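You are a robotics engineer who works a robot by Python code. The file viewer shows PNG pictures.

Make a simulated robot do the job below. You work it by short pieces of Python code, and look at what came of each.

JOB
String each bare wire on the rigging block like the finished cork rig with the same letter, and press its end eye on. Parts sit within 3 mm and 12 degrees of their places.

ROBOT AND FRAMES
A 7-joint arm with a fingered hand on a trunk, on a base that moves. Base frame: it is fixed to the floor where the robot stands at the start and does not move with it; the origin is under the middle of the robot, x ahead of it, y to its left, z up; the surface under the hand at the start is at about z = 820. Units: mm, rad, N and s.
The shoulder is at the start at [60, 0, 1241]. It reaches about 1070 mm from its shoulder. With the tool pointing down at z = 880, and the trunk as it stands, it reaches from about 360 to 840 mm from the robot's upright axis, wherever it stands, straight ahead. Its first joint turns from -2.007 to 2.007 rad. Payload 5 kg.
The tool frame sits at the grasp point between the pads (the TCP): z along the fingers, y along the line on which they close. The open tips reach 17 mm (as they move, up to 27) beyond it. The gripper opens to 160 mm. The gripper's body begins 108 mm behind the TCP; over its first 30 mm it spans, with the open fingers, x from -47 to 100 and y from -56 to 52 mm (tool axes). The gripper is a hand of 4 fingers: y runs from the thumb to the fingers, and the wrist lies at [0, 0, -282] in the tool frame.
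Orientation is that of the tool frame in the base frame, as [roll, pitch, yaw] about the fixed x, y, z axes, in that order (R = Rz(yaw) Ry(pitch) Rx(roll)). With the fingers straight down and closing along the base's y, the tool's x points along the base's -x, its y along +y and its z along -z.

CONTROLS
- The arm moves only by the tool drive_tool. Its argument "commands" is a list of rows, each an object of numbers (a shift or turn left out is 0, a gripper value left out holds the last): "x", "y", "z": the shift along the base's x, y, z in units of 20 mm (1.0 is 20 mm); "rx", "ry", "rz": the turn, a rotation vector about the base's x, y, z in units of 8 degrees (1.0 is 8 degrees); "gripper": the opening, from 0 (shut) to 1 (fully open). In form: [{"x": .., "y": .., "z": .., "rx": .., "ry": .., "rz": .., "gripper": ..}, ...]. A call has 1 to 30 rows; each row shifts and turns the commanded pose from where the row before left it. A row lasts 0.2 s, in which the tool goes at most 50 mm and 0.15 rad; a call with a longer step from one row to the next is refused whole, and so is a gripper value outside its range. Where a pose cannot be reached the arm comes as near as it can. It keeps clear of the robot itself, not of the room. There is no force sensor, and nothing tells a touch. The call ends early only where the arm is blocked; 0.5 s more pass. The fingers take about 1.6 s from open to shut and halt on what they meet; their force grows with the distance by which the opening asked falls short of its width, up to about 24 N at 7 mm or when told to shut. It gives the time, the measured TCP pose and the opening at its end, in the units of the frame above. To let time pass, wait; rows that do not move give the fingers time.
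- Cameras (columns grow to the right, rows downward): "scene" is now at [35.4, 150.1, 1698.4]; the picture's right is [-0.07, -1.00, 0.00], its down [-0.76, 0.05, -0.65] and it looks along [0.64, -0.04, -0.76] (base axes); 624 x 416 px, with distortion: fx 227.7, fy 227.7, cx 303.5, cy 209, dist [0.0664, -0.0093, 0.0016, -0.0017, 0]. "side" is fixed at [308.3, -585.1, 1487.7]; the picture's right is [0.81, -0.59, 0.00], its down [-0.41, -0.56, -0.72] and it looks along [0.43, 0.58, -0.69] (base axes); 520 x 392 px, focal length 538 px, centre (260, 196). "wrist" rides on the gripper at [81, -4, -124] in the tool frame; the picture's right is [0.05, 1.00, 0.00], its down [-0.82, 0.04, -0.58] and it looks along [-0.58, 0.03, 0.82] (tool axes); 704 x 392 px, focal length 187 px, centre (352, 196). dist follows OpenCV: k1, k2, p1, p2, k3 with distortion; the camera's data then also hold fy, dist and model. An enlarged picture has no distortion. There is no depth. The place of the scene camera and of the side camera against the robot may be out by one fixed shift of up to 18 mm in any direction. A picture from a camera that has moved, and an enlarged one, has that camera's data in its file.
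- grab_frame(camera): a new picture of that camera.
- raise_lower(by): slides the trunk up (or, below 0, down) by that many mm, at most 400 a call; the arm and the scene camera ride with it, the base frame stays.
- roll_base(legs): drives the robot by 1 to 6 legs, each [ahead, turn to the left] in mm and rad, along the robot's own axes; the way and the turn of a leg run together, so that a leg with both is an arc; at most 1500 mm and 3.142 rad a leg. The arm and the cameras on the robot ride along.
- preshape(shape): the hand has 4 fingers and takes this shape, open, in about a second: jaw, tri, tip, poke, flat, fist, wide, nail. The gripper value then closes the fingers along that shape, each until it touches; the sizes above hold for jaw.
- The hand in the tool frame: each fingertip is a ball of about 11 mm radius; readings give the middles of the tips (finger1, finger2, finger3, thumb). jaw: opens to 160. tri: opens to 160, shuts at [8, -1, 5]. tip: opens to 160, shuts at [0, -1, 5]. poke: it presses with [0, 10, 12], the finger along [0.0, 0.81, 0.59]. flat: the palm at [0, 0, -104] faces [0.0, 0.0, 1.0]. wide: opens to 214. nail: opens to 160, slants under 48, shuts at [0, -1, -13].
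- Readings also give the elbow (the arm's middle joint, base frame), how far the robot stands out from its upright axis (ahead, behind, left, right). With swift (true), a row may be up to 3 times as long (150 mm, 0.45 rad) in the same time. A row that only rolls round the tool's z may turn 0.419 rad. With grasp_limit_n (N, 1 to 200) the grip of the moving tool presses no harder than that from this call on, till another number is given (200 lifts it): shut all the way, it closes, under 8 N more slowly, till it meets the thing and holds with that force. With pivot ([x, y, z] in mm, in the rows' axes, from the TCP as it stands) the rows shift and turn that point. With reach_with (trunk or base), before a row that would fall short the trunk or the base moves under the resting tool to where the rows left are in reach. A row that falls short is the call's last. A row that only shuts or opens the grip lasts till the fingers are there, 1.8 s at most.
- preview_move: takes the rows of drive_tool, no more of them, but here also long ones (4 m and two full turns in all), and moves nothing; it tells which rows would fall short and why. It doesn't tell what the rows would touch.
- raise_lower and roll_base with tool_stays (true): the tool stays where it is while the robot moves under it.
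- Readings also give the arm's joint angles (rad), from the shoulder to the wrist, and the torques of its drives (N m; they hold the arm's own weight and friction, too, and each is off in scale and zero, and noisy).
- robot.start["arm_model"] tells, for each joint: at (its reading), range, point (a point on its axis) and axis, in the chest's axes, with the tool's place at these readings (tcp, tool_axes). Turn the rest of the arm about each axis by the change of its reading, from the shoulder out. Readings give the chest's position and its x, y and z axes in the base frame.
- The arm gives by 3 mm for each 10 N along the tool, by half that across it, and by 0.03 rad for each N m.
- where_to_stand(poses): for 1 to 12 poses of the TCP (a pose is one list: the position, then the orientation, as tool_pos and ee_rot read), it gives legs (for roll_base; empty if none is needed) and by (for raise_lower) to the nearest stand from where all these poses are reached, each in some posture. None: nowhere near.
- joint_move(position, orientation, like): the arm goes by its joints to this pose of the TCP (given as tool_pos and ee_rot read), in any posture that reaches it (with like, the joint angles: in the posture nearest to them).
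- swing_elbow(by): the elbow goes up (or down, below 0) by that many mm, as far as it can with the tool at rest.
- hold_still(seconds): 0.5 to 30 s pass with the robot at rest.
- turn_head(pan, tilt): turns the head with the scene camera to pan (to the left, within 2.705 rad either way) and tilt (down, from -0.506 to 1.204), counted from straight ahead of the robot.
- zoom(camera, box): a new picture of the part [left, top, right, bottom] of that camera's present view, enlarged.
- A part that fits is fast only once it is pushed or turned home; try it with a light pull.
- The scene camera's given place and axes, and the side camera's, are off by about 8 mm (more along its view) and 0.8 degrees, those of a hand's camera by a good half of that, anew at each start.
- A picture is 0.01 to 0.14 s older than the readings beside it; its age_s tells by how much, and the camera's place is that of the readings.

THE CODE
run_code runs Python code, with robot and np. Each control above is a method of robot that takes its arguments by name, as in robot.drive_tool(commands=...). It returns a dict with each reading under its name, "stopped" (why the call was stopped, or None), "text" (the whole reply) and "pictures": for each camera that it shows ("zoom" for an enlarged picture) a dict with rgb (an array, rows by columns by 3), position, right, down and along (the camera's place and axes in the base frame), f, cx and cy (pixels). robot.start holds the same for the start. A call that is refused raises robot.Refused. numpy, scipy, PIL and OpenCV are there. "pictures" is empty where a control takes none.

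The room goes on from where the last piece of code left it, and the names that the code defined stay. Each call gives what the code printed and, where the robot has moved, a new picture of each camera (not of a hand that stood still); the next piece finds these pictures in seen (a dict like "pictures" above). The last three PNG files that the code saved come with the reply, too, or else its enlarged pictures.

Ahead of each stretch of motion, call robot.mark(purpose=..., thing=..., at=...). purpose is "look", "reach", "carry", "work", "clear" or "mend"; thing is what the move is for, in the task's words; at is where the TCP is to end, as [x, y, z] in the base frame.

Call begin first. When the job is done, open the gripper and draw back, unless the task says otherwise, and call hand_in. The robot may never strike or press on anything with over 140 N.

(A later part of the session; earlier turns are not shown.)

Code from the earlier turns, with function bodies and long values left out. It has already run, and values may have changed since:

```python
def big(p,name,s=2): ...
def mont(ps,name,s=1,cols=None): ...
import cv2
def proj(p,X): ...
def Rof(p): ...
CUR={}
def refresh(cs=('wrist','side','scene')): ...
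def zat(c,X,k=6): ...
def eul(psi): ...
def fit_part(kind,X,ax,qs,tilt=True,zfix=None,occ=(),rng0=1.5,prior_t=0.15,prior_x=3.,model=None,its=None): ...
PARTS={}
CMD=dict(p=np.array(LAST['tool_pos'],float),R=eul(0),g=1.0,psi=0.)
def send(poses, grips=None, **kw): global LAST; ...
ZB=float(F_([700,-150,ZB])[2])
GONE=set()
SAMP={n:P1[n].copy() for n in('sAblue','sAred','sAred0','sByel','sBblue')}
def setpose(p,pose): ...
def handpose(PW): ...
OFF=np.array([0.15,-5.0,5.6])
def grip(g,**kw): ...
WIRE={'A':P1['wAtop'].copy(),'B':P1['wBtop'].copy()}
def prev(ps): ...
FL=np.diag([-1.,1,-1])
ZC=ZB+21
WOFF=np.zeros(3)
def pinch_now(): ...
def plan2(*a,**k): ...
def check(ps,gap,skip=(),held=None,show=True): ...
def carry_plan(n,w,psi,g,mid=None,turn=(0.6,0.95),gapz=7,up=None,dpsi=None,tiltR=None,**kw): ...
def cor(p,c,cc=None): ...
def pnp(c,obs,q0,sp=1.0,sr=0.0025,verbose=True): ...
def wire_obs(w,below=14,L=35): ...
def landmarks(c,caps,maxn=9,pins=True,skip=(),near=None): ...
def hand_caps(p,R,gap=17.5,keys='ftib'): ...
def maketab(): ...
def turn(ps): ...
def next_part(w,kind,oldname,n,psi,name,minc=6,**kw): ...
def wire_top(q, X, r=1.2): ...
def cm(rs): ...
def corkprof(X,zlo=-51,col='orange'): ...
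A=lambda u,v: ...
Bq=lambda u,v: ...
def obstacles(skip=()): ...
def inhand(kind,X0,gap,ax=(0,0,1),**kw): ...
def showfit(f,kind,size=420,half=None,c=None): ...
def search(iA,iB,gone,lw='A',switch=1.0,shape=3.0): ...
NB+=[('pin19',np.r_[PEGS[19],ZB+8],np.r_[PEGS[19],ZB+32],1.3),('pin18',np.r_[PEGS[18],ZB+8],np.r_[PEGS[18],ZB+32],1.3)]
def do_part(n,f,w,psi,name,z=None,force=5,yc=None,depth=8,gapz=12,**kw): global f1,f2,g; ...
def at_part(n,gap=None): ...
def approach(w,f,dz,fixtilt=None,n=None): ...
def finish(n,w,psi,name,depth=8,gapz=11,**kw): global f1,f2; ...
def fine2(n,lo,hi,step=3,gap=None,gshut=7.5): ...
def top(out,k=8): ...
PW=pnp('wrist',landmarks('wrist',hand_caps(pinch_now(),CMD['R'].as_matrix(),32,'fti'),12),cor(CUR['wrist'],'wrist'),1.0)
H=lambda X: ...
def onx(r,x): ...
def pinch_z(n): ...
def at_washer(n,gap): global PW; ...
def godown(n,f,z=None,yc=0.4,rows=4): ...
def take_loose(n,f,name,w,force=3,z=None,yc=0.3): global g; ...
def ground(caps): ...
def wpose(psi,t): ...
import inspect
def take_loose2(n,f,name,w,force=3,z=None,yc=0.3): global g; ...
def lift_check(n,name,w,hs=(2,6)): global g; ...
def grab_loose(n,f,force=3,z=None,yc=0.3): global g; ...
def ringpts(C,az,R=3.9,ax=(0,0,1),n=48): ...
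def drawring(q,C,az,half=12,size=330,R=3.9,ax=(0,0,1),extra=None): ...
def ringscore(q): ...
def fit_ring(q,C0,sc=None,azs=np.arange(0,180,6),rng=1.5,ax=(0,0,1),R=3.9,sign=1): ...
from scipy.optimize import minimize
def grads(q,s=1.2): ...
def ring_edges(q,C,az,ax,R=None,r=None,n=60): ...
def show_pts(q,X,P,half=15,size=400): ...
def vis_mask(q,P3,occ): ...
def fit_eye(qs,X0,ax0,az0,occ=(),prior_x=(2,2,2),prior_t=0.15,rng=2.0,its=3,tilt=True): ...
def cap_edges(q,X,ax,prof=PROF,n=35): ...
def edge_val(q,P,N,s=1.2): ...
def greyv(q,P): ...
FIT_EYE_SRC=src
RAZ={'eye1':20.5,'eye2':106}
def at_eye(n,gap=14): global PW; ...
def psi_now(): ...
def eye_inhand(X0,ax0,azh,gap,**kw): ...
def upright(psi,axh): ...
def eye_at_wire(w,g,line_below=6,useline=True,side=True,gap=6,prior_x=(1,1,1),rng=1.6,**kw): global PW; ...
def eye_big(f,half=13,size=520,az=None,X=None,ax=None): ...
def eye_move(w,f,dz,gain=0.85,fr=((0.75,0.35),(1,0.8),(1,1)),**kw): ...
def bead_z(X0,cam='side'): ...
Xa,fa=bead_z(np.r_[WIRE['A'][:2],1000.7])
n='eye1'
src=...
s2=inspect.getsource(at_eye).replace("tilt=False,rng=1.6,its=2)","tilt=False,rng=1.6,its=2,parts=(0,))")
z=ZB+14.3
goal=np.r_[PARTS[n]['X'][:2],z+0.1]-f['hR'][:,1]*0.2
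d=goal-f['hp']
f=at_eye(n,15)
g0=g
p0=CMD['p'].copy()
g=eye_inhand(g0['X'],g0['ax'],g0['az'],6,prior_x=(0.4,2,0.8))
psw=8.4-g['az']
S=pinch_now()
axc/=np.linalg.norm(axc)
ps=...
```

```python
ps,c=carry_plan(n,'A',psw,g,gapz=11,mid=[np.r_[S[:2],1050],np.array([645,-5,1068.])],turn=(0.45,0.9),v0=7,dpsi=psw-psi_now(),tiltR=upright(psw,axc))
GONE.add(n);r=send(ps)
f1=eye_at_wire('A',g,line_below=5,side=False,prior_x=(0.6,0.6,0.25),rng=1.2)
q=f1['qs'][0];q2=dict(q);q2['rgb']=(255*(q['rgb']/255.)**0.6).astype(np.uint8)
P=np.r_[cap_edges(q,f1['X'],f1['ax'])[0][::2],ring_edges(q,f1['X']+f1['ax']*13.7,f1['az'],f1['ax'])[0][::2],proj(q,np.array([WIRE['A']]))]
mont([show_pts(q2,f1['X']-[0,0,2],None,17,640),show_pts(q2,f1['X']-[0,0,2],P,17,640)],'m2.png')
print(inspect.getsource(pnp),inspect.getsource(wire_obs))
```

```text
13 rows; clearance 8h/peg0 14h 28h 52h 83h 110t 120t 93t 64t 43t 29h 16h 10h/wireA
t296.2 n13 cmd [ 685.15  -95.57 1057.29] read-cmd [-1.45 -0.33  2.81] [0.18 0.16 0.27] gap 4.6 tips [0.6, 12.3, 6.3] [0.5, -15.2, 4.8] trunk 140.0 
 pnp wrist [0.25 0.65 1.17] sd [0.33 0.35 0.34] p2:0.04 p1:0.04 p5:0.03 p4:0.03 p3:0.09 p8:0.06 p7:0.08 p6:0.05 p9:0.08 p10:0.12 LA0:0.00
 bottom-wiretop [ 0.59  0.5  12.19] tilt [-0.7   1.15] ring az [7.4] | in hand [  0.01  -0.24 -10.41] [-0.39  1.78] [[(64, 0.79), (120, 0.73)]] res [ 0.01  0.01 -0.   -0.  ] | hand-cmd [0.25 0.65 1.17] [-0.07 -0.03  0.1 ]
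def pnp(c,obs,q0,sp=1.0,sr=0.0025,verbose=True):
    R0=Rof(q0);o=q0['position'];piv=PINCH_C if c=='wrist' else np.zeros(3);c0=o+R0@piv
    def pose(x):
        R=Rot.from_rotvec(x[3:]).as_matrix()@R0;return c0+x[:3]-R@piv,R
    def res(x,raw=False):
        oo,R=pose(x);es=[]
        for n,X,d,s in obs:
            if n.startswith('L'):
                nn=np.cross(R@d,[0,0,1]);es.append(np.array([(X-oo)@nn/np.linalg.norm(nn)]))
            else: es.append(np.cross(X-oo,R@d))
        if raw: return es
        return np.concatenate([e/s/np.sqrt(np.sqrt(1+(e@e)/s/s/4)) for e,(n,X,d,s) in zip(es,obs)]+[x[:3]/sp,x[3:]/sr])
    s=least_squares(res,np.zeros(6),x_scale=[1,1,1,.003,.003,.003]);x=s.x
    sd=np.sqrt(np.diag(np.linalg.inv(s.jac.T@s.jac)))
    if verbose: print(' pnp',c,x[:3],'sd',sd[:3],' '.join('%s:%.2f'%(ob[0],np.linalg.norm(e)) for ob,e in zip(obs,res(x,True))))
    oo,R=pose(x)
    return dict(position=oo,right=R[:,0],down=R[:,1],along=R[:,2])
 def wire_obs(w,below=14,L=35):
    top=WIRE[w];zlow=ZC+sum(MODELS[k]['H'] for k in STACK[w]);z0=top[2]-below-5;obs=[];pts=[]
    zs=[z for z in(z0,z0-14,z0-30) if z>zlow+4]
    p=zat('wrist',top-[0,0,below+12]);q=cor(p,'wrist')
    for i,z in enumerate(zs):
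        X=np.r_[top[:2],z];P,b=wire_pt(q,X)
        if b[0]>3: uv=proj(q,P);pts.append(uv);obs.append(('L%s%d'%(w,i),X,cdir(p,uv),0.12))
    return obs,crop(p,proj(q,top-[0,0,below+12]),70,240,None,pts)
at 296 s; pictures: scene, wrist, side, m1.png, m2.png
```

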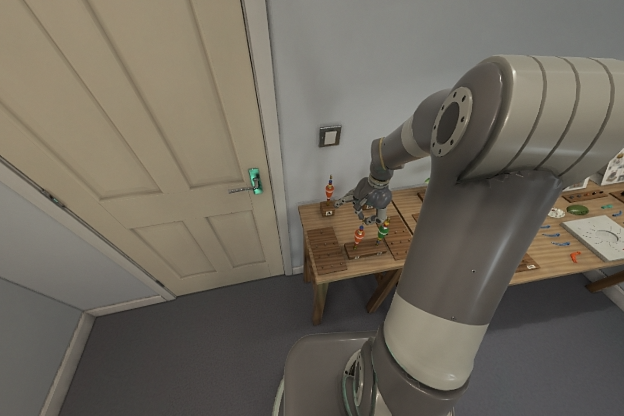

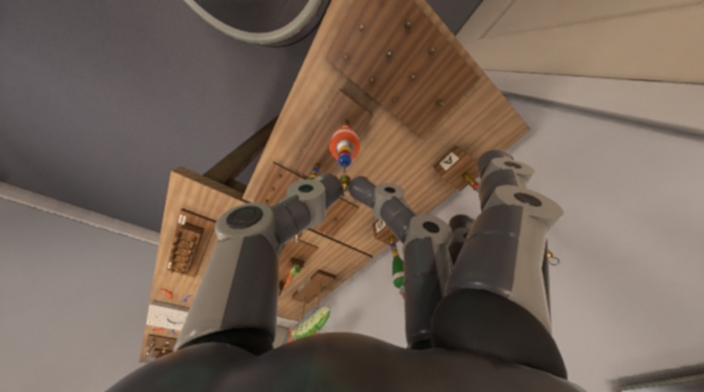

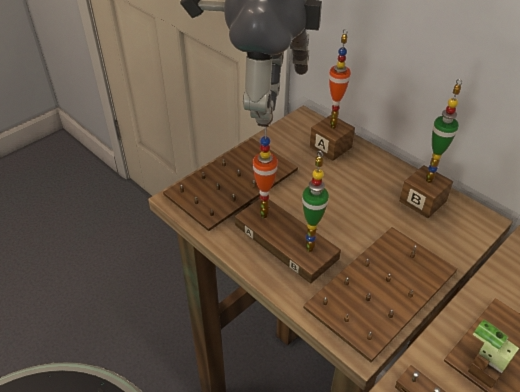

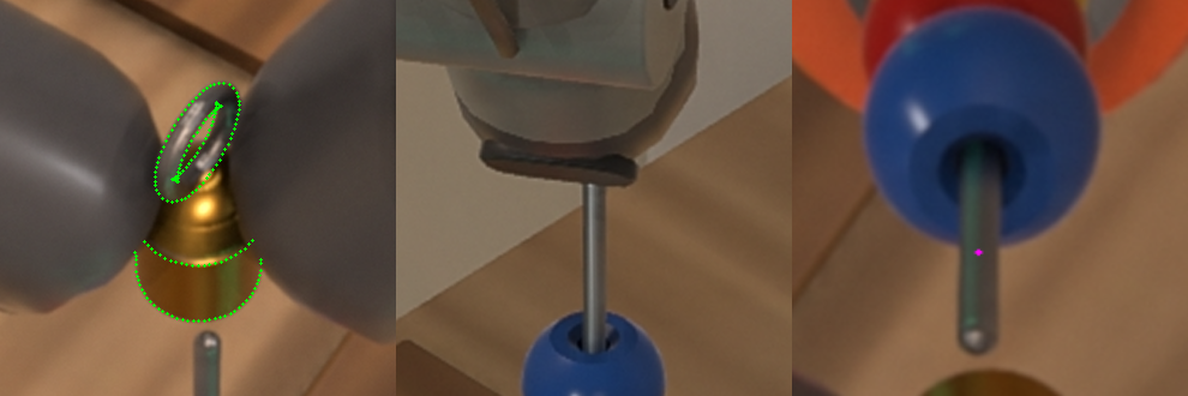

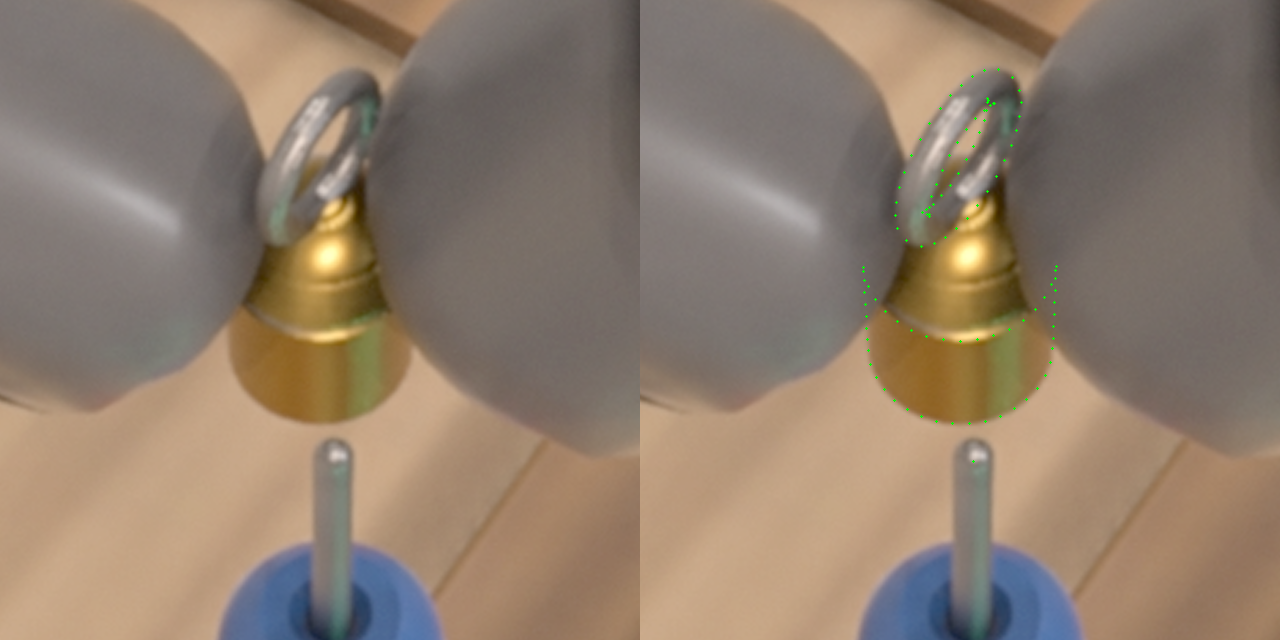

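```python
def tip_dir(w,q):
    X=WIRE[w];d=X-q['position'];d/=np.linalg.norm(d);e1=np.cross(d,[0,0,1]);e1/=np.linalg.norm(e1);e2=np.cross(d,e1)
    a=np.radians(np.linspace(-90,90,19));D=np.sin(a)[:,None]*e1-np.cos(a)[:,None]*e2
    def val(x):
        C=X+x[0]*e1+x[1]*e2;P=proj(q,C+1.2*D);N=P-proj(q,np.array([C]));N/=np.linalg.norm(N,axis=1,keepdims=True)
        Q=np.concatenate([C+sg*1.2*e1-np.linspace(1,6,8)[:,None]*[0,0,1] for sg in(1,-1)]);n1=np.diff(proj(q,np.array([C,C+e1])),axis=0)[0];n1/=np.linalg.norm(n1)
        return -edge_val(q,np.r_[P,proj(q,Q)],np.r_[N,np.tile(n1,(16,1))]).mean()
    b=min((val([u,v]),u,v) for u in np.arange(-.8,.81,.1) for v in np.arange(-1,1.01,.1))
    x=minimize(val,b[1:],method='Nelder-Mead',options=dict(initial_simplex=np.array(b[1:])+np.r_[np.zeros((1,2)),np.eye(2)*.05])).x
    print('tip seen-pred (right, down) mm',x,-val(x));C=X+x[0]*e1+x[1]*e2;dd=Rof(q).T@(C-q['position']);return dd/np.linalg.norm(dd),proj(q,C+1.2*D)
qt=setpose(zat('wrist',WIRE['A']),PW);dt,Pt=tip_dir('A',qt)
hp0=pinch_now();caps=hand_caps(hp0,CMD['R'].as_matrix(),6,'fti')
ob=landmarks('wrist',caps+[(hp0,hp0-[0,0,10],5)],16)+wire_obs('A',5)[0]
dmain=Rof(PW).T@Rof(qt)@dt
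ob.append(('tipA',WIRE['A'],dmain,0.07))
PW=pnp('wrist',ob,cor(CUR['wrist'],'wrist'),1.0);hp,hR=handpose(PW);print('hand-cmd',hp-hp0,'vs before',f1['hp']-hp0)
qb=setpose(zat('wrist',Xa),PW);fb=fit_part('bead',Xa,[0,0,1],[qb,cor(zat('side',Xa),'side')],tilt=False,prior_x=2);print('blue bead',fb['X'],fb['X']-np.r_[WIRE['A'][:2],1000.15],fb['stat'])
fb1=fit_part('bead',fb['X'],[0,0,1],[qb],tilt=False,zfix=fb['X'][2]);print(fb1['X']-fb['X'])
fe=fit_eye([setpose(zat('wrist',f1['X']+[0,0,4]),PW)],hp+hR@FL@g['Xh'],f1['ax'],7.4,occ=hand_caps(hp,hR,6,'ft'),prior_x=(0.6,0.6,0.25),rng=1.0)
print('bottom-wiretop',fe['X']-fe['ax']*4.5-WIRE['A']-[0,0,1.1],np.degrees(fe['ax'][:2]),fe['az'],FL@hR.T@(fe['X']-hp))
mont([show_pts(qt,WIRE['A'],Pt,6,330)]+[cv2.resize(i,(330,330)) for i in fb['ims']]+fe['ims'],'m1.png',1.2)
```

```text
tip seen-pred (right, down) mm [ 0.02 -0.15] 0.7974709962622004
 pnp wrist [0.16 0.77 1.1 ] sd [0.13 0.14 0.27] p2:0.03 p1:0.04 p5:0.03 p4:0.03 p3:0.09 p8:0.06 p7:0.09 p6:0.08 p9:0.09 p10:0.12 LA0:0.02 tipA:0.01
hand-cmd [0.16 0.77 1.1 ] vs before [0.25 0.65 1.17]
blue bead [684.82 -99.39 999.93] [ 0.04  0.22 -0.22] [[84, 12, 28, 20], [56, 15, 22, 24]]
[-0.03  0.01 -0.  ]
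bottom-wiretop [ 0.5   0.6  12.12] [-0.71  1.2 ] 7.358263460422479 [  0.02  -0.25 -10.41]
at 296 s; pictures: m1.png
```

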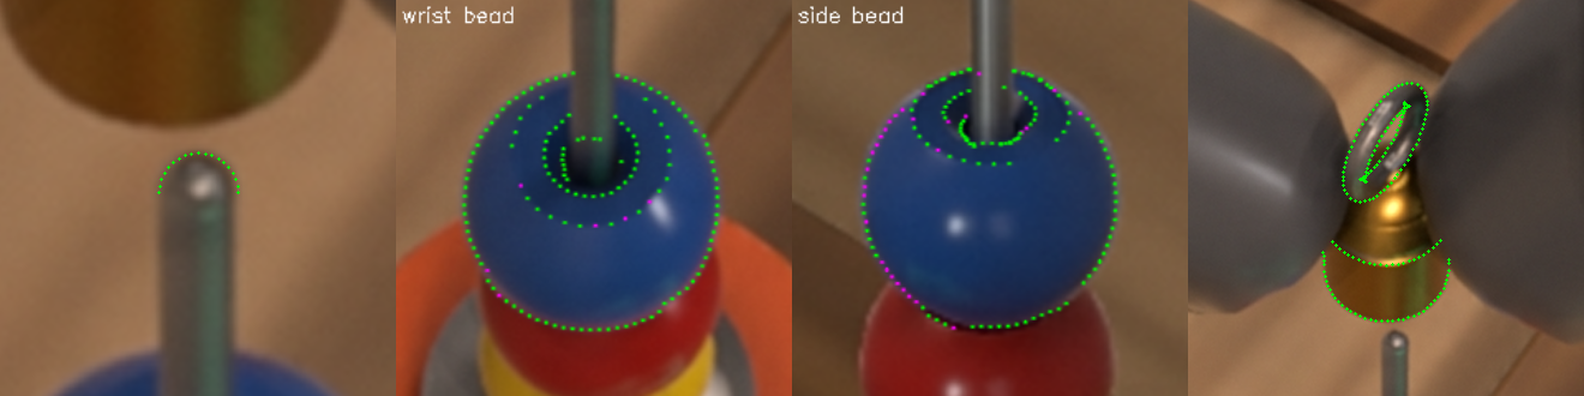

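```python
BLUE=fb1['X'].copy()
def eye_at_A(g,on=False,rng=1.2,pz=0.25):
    global PW
    refresh(['wrist','side']);hp0=pinch_now();caps=hand_caps(hp0,CMD['R'].as_matrix(),6,'fti')
    ob=landmarks('wrist',caps+[(hp0,hp0-[0,0,10],5)],16)
    PW=pnp('wrist',ob,cor(CUR['wrist'],'wrist'),2.0,verbose=False);hp,hR=handpose(PW)
    X0=hp+hR@FL@g['Xh'];pb=zat('wrist',BLUE);qb=setpose(pb,PW)
    fb=fit_part('bead',BLUE,[0,0,1],[qb],tilt=False,zfix=BLUE[2],occ=[(X0-[0,0,3],X0+[0,0,4],5.8)]);d=Rof(PW).T@(fb['X']-PW['position']);ob.append(('blue',BLUE,d/np.linalg.norm(d),0.08))
    PW=pnp('wrist',ob,cor(CUR['wrist'],'wrist'),2.0);hp,hR=handpose(PW)
    X0=hp+hR@FL@g['Xh'];ax0=hR@FL@g['axh'];ps_=np.degrees(np.arctan2(-hR[0,1],hR[1,1]));qs=[setpose(zat('wrist',X0+[0,0,2]),PW)];occ=hand_caps(hp,hR,6,'ft')
    f=fit_eye(qs,X0,ax0,g['azh']+ps_,occ=occ,prior_x=(0.6,0.6,pz),rng=rng)
    if on:
        # the mouth rides on the wire: slide the fit along its line of sight till it does
        o=qs[0]['position'];u=(f['X']-o)/np.linalg.norm(f['X']-o);M=f['X']-f['ax']*3.5;t=((WIRE['A']-M)[:2]@u[:2])/(u[:2]@u[:2]);print(' slid along the sight by %.2f'%t);f['X']=f['X']+t*u
    f['B']=f['X']-f['ax']*4.5;f.update(hp=hp,hR=hR,Xh=FL@hR.T@(f['X']-hp),axh=FL@hR.T@f['ax'],azh=f['az']-ps_,qs=qs)
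    print(' bottom-wiretop',f['B']-WIRE['A']-[0,0,1.1],'tilt',np.degrees(f['ax'][:2]),'ring az %.1f'%f['az'],'| in hand',f['Xh'],np.degrees(f['axh'][:2]),f['stat'],fb['stat'],'| hand-cmd',hp-hp0)
    q=qs[0];q2=dict(q);q2['rgb']=(255*(q['rgb']/255.)**0.6).astype(np.uint8)
    P=np.r_[cap_edges(q,f['X'],f['ax'])[0][::2],ring_edges(q,f['X']+f['ax']*13.7,f['az'],f['ax'])[0][::2]]
    mont([show_pts(q2,f['X']+[0,0,1],None,15,480),show_pts(q2,f['X']+[0,0,1],P,15,480),cv2.resize(fb['ims'][0],(480,480))],'m1.png');return f
f1['B']=fe['X']-fe['ax']*4.5
r=eye_move('A',f1,1.5,fr=((0.7,0.25),(1,0.65),(1,0.9),(1,1)))
f2=eye_at_A(f1)
```

```text
t297.2 n4 cmd [ 684.72  -96.08 1046.67] read-cmd [-1.92  1.38  0.33] [0.09 0.08 0.27] gap 4.6 tips [0.6, 12.3, 6.3] [0.5, -15.2, 4.8] trunk 140.0 
 pnp wrist [-0.73  1.28 -0.07] sd [0.15 0.15 0.28] p2:0.04 p1:0.01 p5:0.09 p4:0.05 p3:0.10 p8:0.06 p7:0.03 p6:0.07 p9:0.09 p10:0.07 blue:0.01
 bottom-wiretop [-0.72  0.56  0.34] tilt [-1.01  1.38] ring az 7.2 | in hand [  0.07  -0.22 -10.4 ] [-0.63  1.7 ] [[(63, 0.78), (120, 0.73)]] [[83, 6, 28, 20]] | hand-cmd [-0.73  1.28 -0.07]
at 297 s; pictures: scene, wrist, side, m1.png
```

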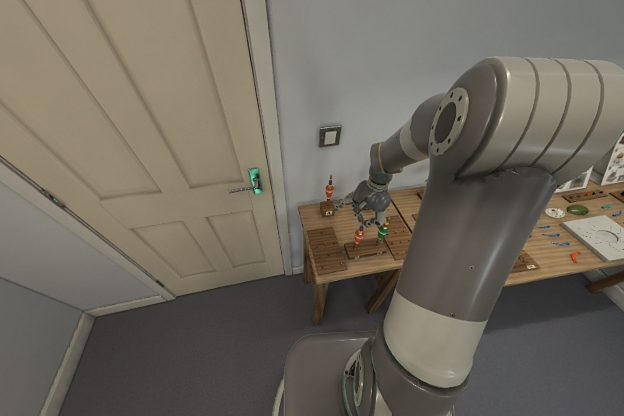

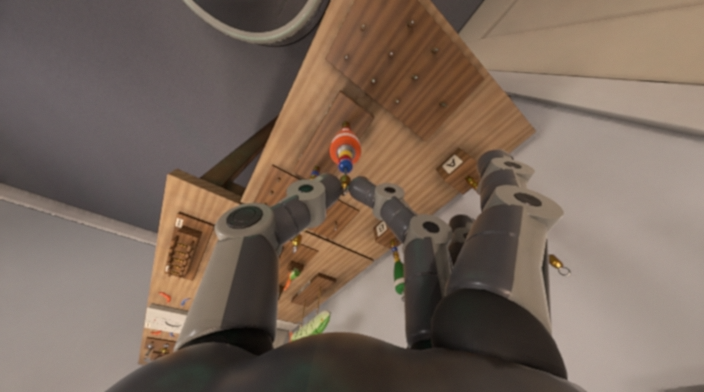

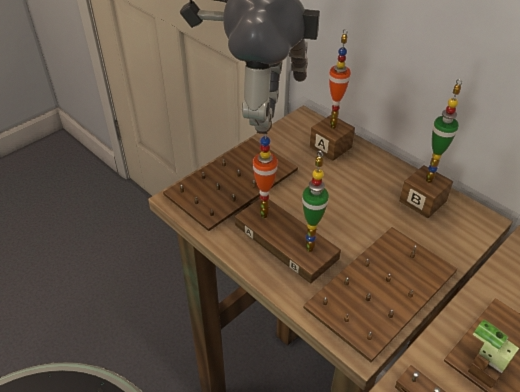

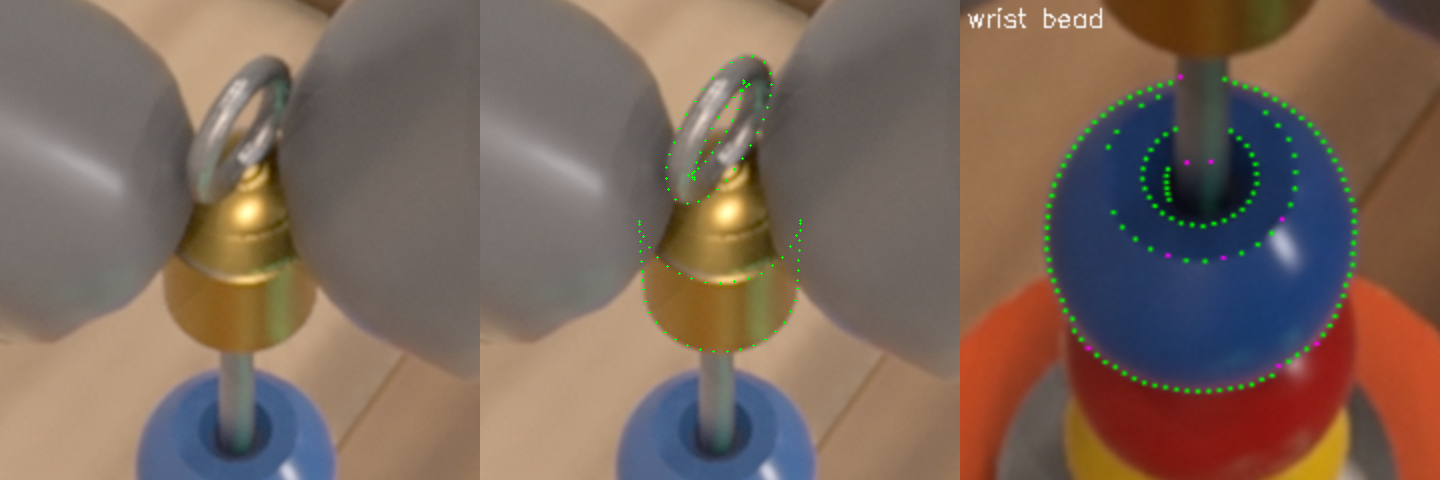

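```python
C=f2['B']+f2['ax']*6;d=(WIRE['A']-C)*[0.8,0.8,0];print(d)
robot.mark(purpose='work',thing='press the end eye onto wire A',at=[float(a) for a in CMD['p']+d-[0,0,16]])
p0=CMD['p'].copy()
r=send([(p0+d+[0,0,-h],CMD['R']) for h in(0.3,1.8,3.6)]);print(r['joint torques'])
gg_=dict(f2);gg_['Xh']=f2['Xh']+[0,0,0.5]
f3=eye_at_A(gg_,on=True,pz=0.6)
```

```text
[ 0.66 -0.56 -0.  ]
t298.0 n3 cmd [ 685.38  -96.64 1043.07] read-cmd [-0.78 -0.36  2.63] [0.09 0.08 0.27] gap 4.6 tips [0.6, 12.3, 6.3] [0.5, -15.2, 4.8] trunk 140.0 
[2.31, -14.53, 0.49, -5.7, 0.17, -0.06, -0.03]
 pnp wrist [-0.21  0.88  1.45] sd [0.17 0.18 0.36] p2:0.07 p1:0.03 p5:0.03 p4:0.04 p8:0.05 p3:0.11 p7:0.04 p6:0.06 p9:0.12 blue:0.01
 slid along the sight by -0.80
 bottom-wiretop [ 0.08  0.06 -0.62] tilt [-0.38  0.57] ring az 6.8 | in hand [-0.43 -0.18 -9.27] [0.4  1.68] [[(61, 0.79), (120, 0.73)]] [[82, 8, 25, 19]] | hand-cmd [-0.21  0.88  1.45]
at 298 s; pictures: scene, wrist, side, m1.png
```

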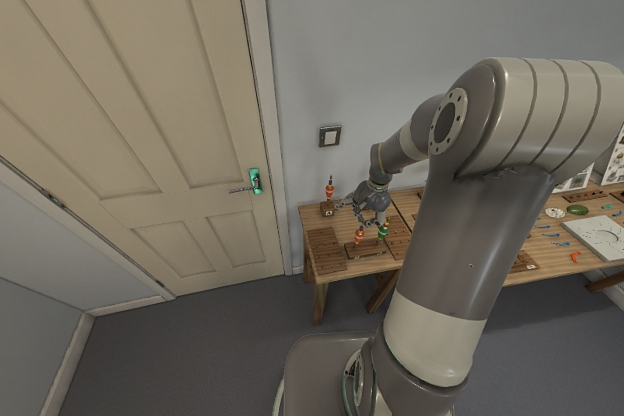

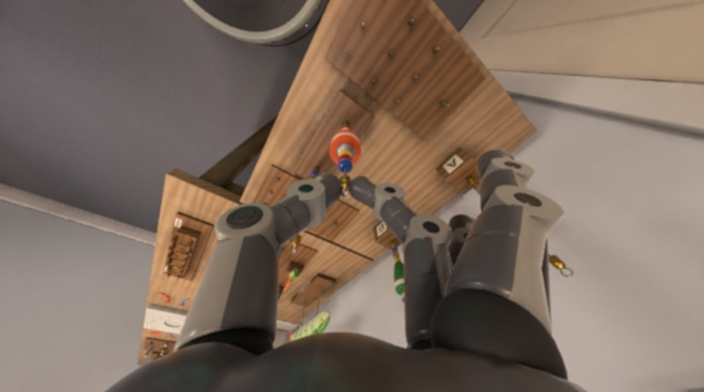

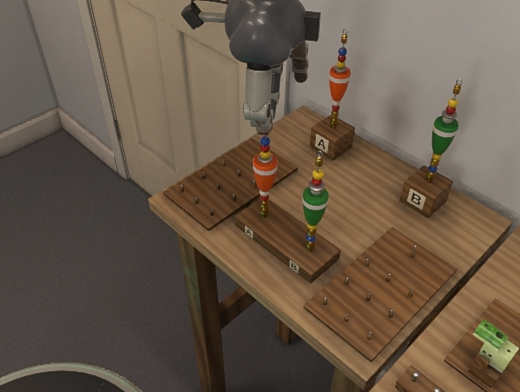

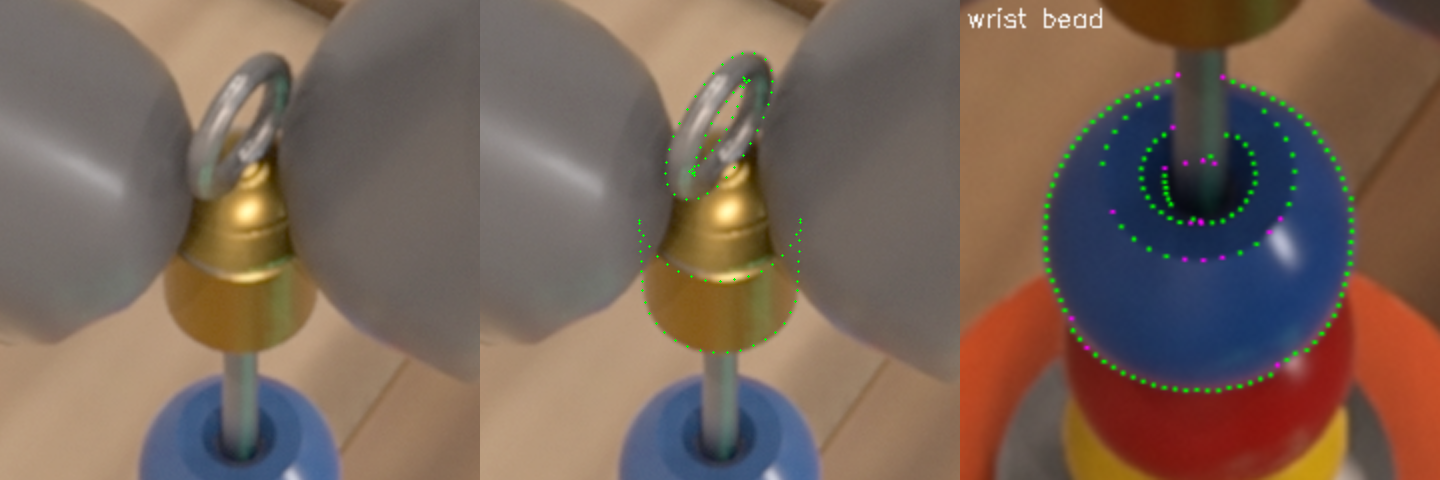

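```python
p0=CMD['p'].copy()
r=send([(p0+[0,0,-h],CMD['R']) for h in(0.5,2,4,6)],[0,0,0,0],grasp_limit_n=12);print(r['joint torques'])
gg_=dict(f3);gg_['Xh']=np.array([-0.4,0,-8.2])
f4=eye_at_A(gg_,on=True,pz=0.8,rng=1.6)
```

```text
t299.1 n4 cmd [ 685.38  -96.64 1037.07] read-cmd [-1.38  0.74  4.83] [ 0.17 -0.01  0.1 ] gap 6.4 tips [0.6, 12.3, 6.3] [0.1, -14.4, 2.7] trunk 140.0 
[2.16, -11.87, 1.01, -3.97, 0.16, 0.08, -0.04]
 pnp wrist [-0.05  0.62  3.63] sd [0.17 0.18 0.36] p2:0.08 p1:0.03 p5:0.10 p4:0.07 p3:0.09 p8:0.06 p7:0.05 p6:0.09 p9:0.20 blue:0.01
 slid along the sight by -0.20
 bottom-wiretop [-0.04 -0.01 -3.32] tilt [2.35 1.12] ring az 6.5 | in hand [-0.63 -0.06 -8.15] [1.82 4.19] [[(59, 0.73), (120, 0.72)]] [[79, 7, 27, 19]] | hand-cmd [-0.05  0.62  3.63]
at 299 s; pictures: scene, wrist, side, m1.png
```

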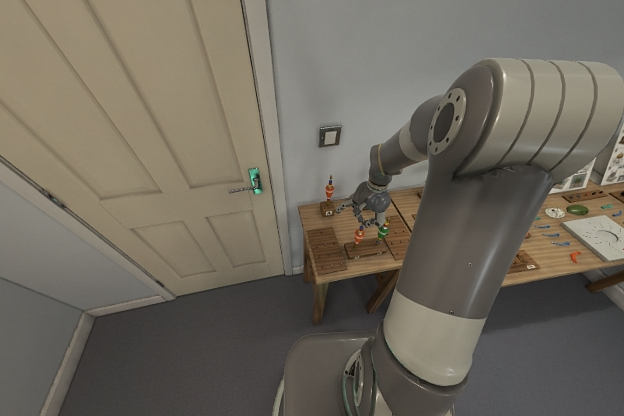

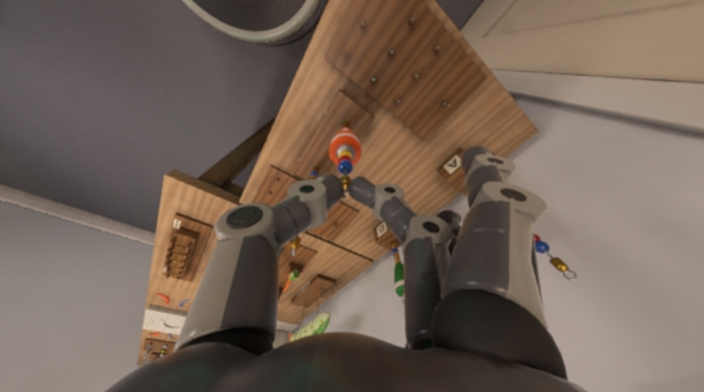

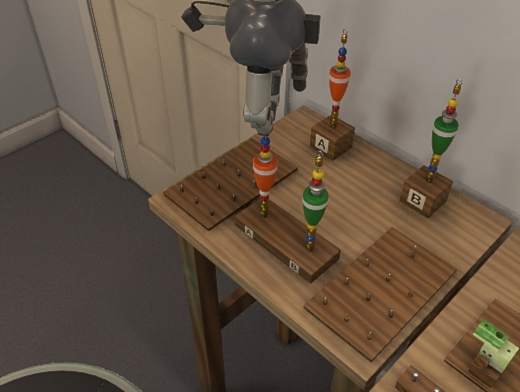

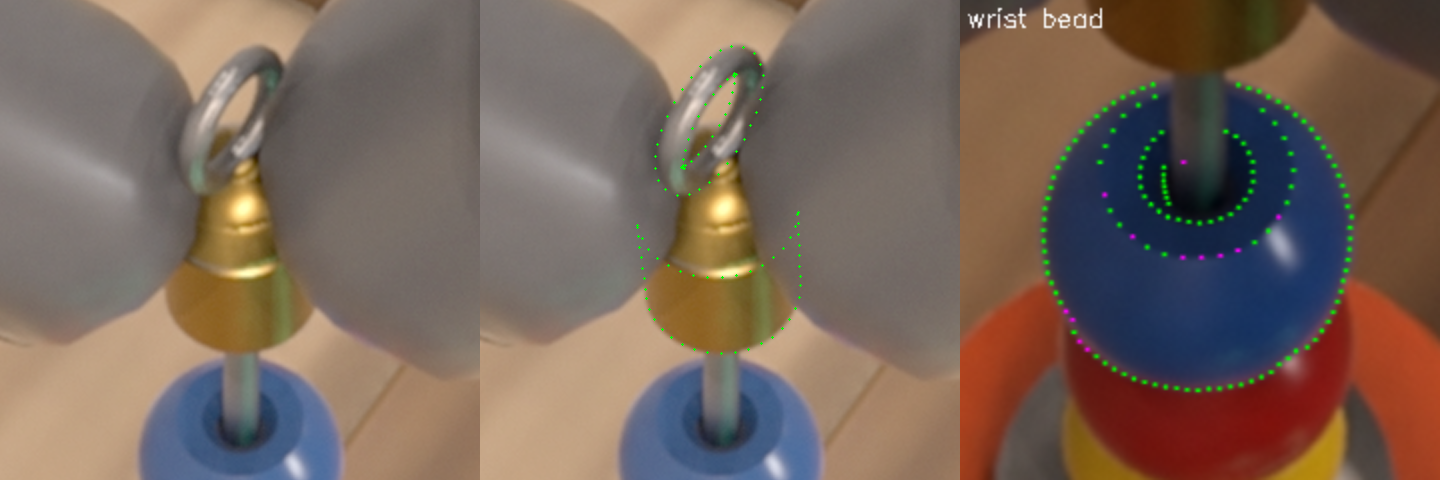

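```python
p0=CMD['p'].copy();d=np.array([-0.4,-0.2,0])
r=send([(p0+d+[0,0,-h],CMD['R']) for h in(1.2,3.2,5.4,7.4,9)],[0]*5,grasp_limit_n=15);print(r['joint torques'])
gg_=dict(f4);gg_['Xh']=np.array([-0.4,0,-7.4])
f5=eye_at_A(gg_,on=True,pz=0.8,rng=1.6)
```

```text
t300.4 n5 cmd [ 684.98  -96.84 1028.07] read-cmd [-0.68  1.24  6.43] [ 0.16 -0.17  0.16] gap 6.3 tips [0.6, 12.3, 6.3] [0.1, -14.4, 2.7] trunk 140.0 
[2.53, -10.42, 1.4, -2.12, 0.06, 0.17, -0.06]
 pnp wrist [0.51 0.39 5.37] sd [0.17 0.18 0.35] p2:0.07 p1:0.07 p5:0.39 p4:0.09 p3:0.11 p8:0.14 p7:0.05 p6:0.22 p9:0.14 blue:0.01
 slid along the sight by -0.30
 bottom-wiretop [-0.12 -0.03 -9.92] tilt [ 3.65 -0.97] ring az 7.4 | in hand [-0.9   0.01 -7.5 ] [4.27 3.92] [[(57, 0.74), (120, 0.72)]] [[64, 12, 22, 19]] | hand-cmd [0.51 0.39 5.37]
at 300 s; pictures: scene, wrist, side, m1.png
```

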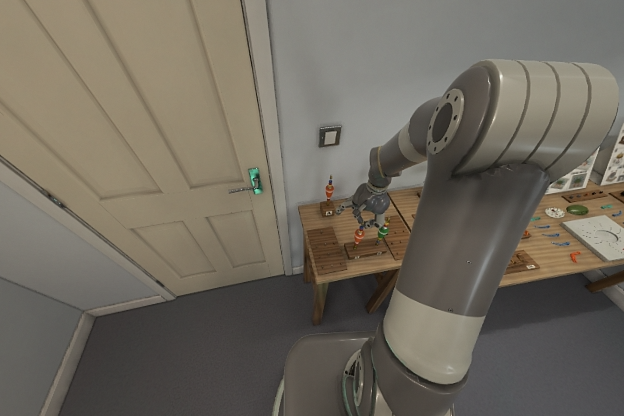

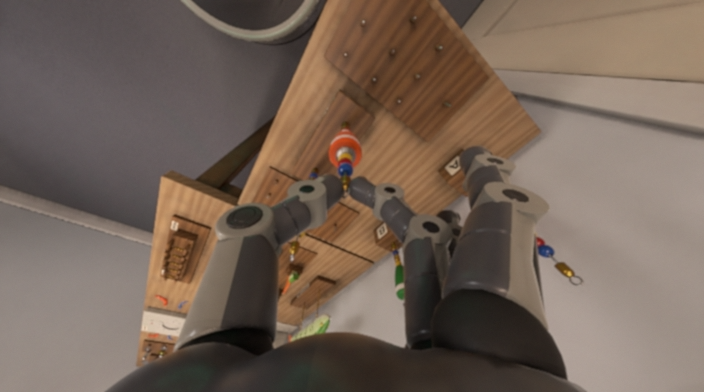

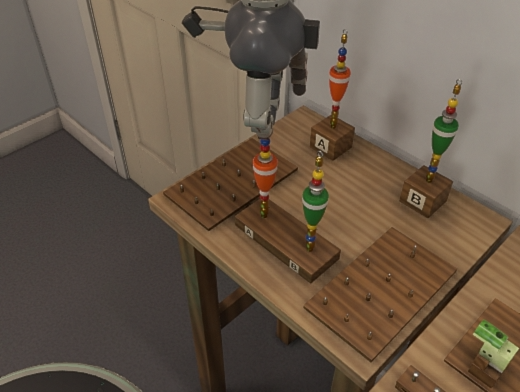

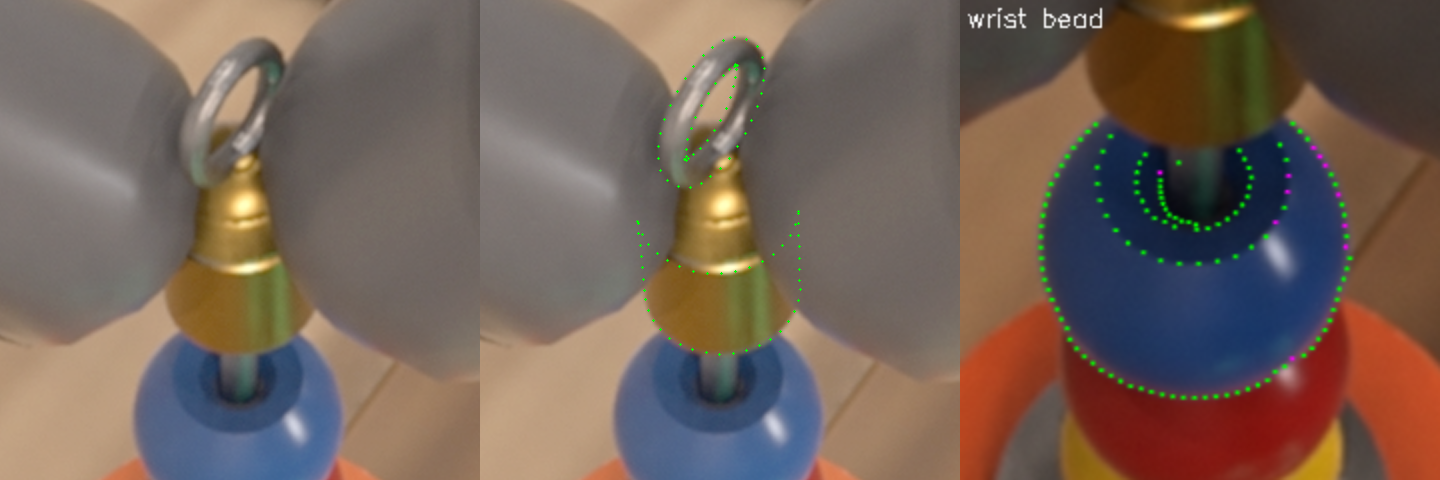

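```python
p0=CMD['p'].copy();d=np.array([-0.5,0.1,0])
robot.mark(purpose='work',thing='try the end eye on wire A with a light pull',at=[float(a) for a in p0+d+[0,0,10.3]])
r=send([(p0+d+[0,0,h],CMD['R']) for h in(2.5,5.5,8.3,10.3)],[0]*4,grasp_limit_n=4);print(r['joint torques'])
gg_=dict(f5);gg_['Xh']=np.array([-0.2,-0.2,-10.9]);gg_['axh']=f3['axh']
f6=eye_at_A(gg_,on=True,pz=0.8,rng=1.8)
```

```text
t301.6 n4 cmd [ 684.48  -96.74 1038.37] read-cmd [-1.28 -0.06  0.73] [ 0.17 -0.01  0.21] gap 4.4 tips [0.6, 12.3, 6.3] [-0.3, -13.6, 4.1] trunk 140.0 
[2.12, -15.78, 1.13, -5.83, -0.04, 0.3, -0.03]
 pnp wrist [-0.41  1.18 -0.37] sd [0.17 0.18 0.34] p2:0.07 p1:0.02 p5:0.01 p4:0.03 p3:0.10 p8:0.07 p7:0.07 p6:0.03 p9:0.06 blue:0.01
 slid along the sight by 0.71
 bottom-wiretop [ 0.11  0.07 -9.13] tilt [-1.64  0.69] ring az 7.3 | in hand [  0.35   0.43 -11.3 ] [-0.52  0.81] [[(66, 0.73), (120, 0.71)]] [[67, 14, 17, 19]] | hand-cmd [-0.41  1.18 -0.37]
at 302 s; pictures: scene, wrist, side, m1.png
```

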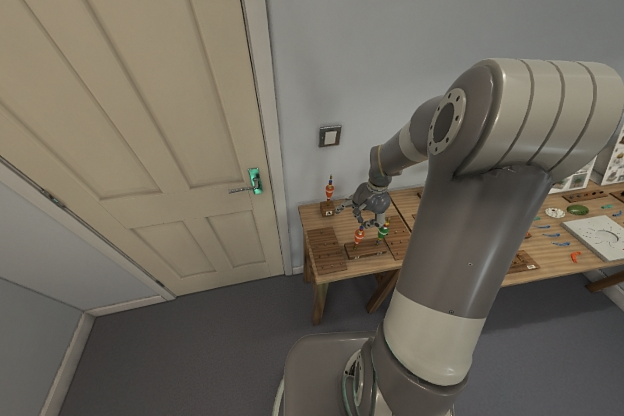

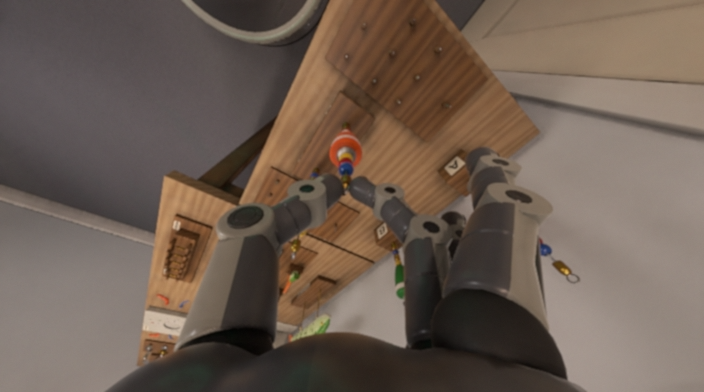

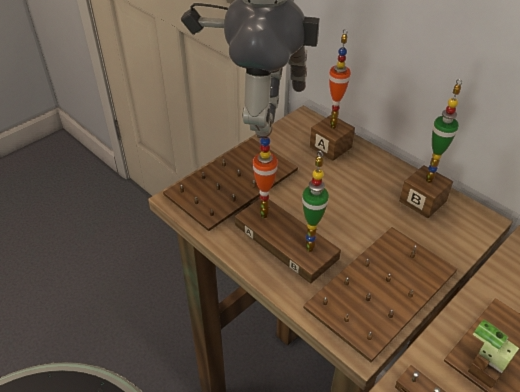

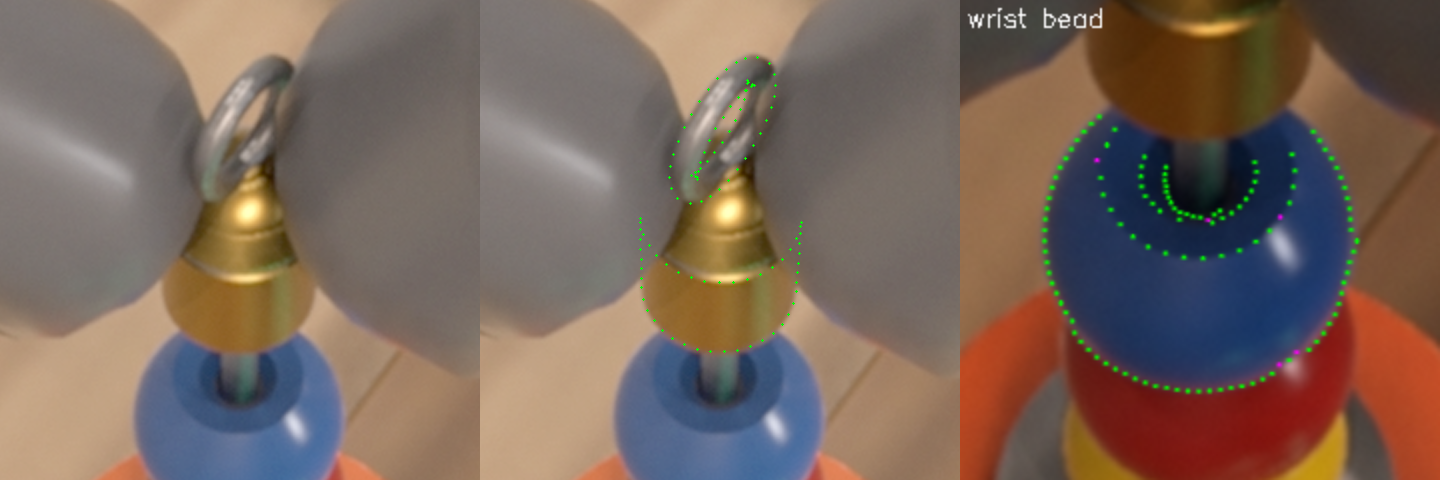

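```python
NB.append(('eyeA',np.r_[WIRE['A'][:2],1021.],np.r_[WIRE['A'][:2],1036.],5.0))
S=pinch_now();G=np.array([625,-85,1150.])
ps=plan2([np.r_[S[:2],1085],G],eul(psi_now()),sig=12,turn=(0.3,0.95),v0=5,v1=5,dpsi=0)
gaps=[20 if i<2 else min(160,20+20*(i-1)) for i in range(len(ps))]
c=check(ps,gaps);prev(ps)
robot.mark(purpose='clear',thing='end eye on wire A',at=[float(a) for a in ps[-1][0]])
r=grip(20/160)
r=send(ps,[None if i<2 else 1.0 for i in range(len(ps))])
refresh()
out=[]
for w,top_ in(('A','sAblue'),('B','sByel')):
    X=np.r_[WIRE[w][:2],1022.1];qq=cor(zat('side',X),'side')
    fj=fit_eye([qq],X,[0,0,1],8,prior_x=(0.01,0.01,3),tilt=False);Xt,_=bead_z(np.r_[WIRE[w][:2],1000.2])
    Xs_=np.r_[SAMP[top_][:2],1049.4];qs_=cor(zat('side',Xs_),'side');fs_=fit_eye([qs_],Xs_,[0,0,1],8,prior_x=(0.01,0.01,3),tilt=False);Xst,_=bead_z(SAMP[top_])
    print(w,'depth %.2f'%(WIRE[w][2]+1.1-fj['X'][2]+4.5),'eye over top bead: job %.2f sample %.2f'%(fj['X'][2]-Xt[2],fs_['X'][2]-Xst[2]),'ring job %.1f sample %.1f'%(fj['az'],fs_['az']),fj['res'])
    out+=[fj['ims'][0],fs_['ims'][0]]
mont(out,'m1.png',1.1)
```

```text
8 rows; clearance 4f/eyeA 6f/eyeA 23f 43f 64f 83f 100f 112f
every row is in reach
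t303.1 n1 cmd [ 684.48  -96.74 1038.37] read-cmd [-1.68 -0.26  1.23] [ 0.17 -0.01  0.21] gap 19.5 tips [-0.1, 21.2, 7.3] [-1.0, -22.5, 3.9] trunk 140.0 
t305.2 n8 cmd [ 625.39  -80.97 1154.21] read-cmd [-2.79 -0.33  0.69] [ 0.02 -0.11 -0.15] gap 158.9 tips [0.2, 90.6, 6.3] [0.1, -92.4, 4.2] trunk 140.0 
A depth 9.36 eye over top bead: job 22.10 sample 22.08 ring job 6.9 sample 7.6 [ 0.1  -0.05  0.02  0.05]
B depth 9.37 eye over top bead: job 22.12 sample 22.08 ring job 9.3 sample 7.5 [ 0.04 -0.01 -0.14  0.01]
at 305 s; pictures: scene, wrist, side, m1.png
```

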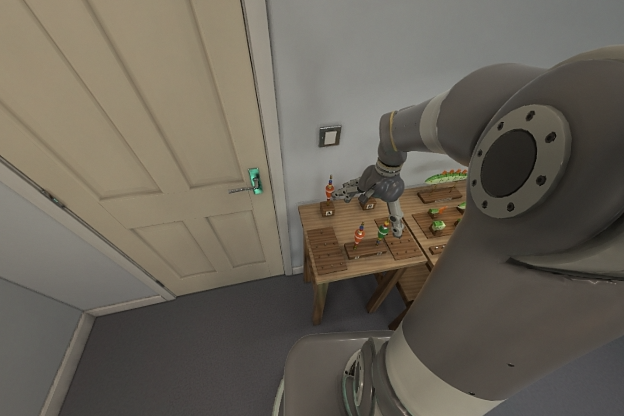

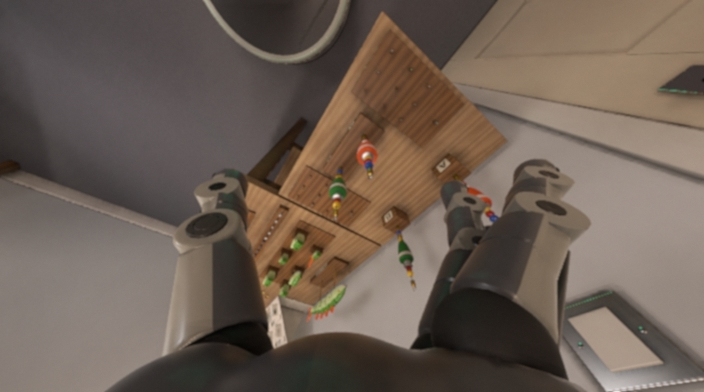

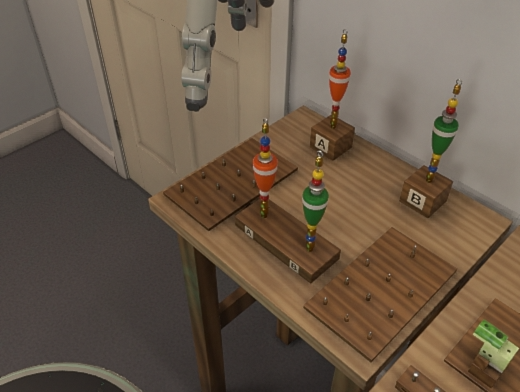

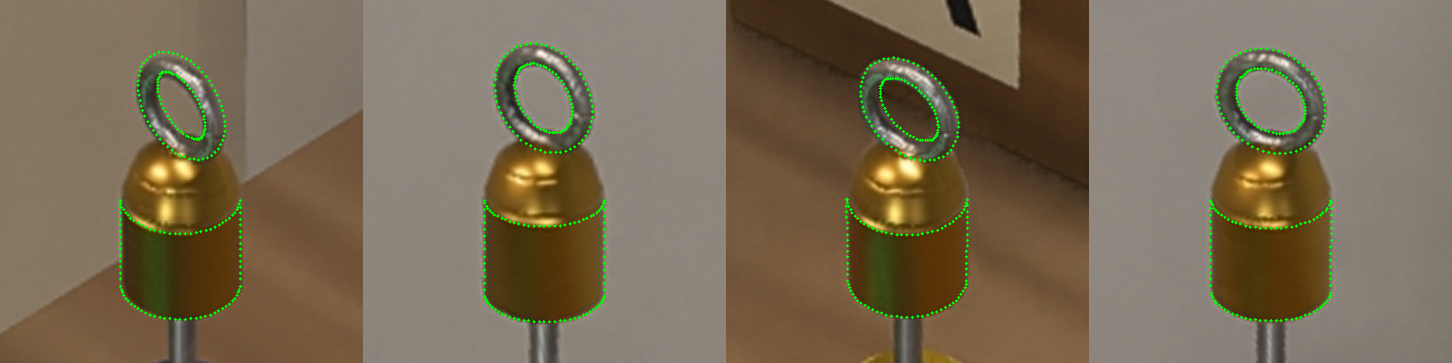

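```python
def tall(cam,xy,z0,z1=None,s=4.6,W=230):
    # the rig unrolled on the upright plane through its wire, true heights
    zs=np.arange(z0+205,z0-8,-1/s);rows=[]
    for part in np.array_split(zs,4):
        X=np.r_[xy,part.mean()];q=cor(zat(cam,X,5.5),cam);d=X-q['position'];e1=np.cross(d,[0,0,1]);e1/=np.linalg.norm(e1)
        G=np.r_[xy,0]+((np.arange(W)-W/2+.5)/s)[None,:,None]*e1+part[:,None,None]*np.array([0,0,1.])
        uv=(proj(q,G)-0.5).astype(np.float32);rows.append(cv2.remap(q['rgb'],uv[...,0],uv[...,1],cv2.INTER_CUBIC))
    return np.vstack(rows)
ims=[tall('side',WIRE['A'][:2],ZC),tall('side',SAMP['sAblue'][:2],ZC+27.15),tall('side',WIRE['B'][:2],ZC),tall('side',SAMP['sByel'][:2],ZC+27.15)]
for im,t in zip(ims,('job A','sample A','job B','sample B')): cv2.putText(im,t,(6,20),0,0.6,(255,255,255),2)
mont(ims,'m1.png',1.1)
p=robot.zoom(camera='side',box=[130,10,520,304])['pictures']['zoom'];big(p,'m2.png',2)
```

```text
at 305 s; pictures: m1.png, m2.png
```

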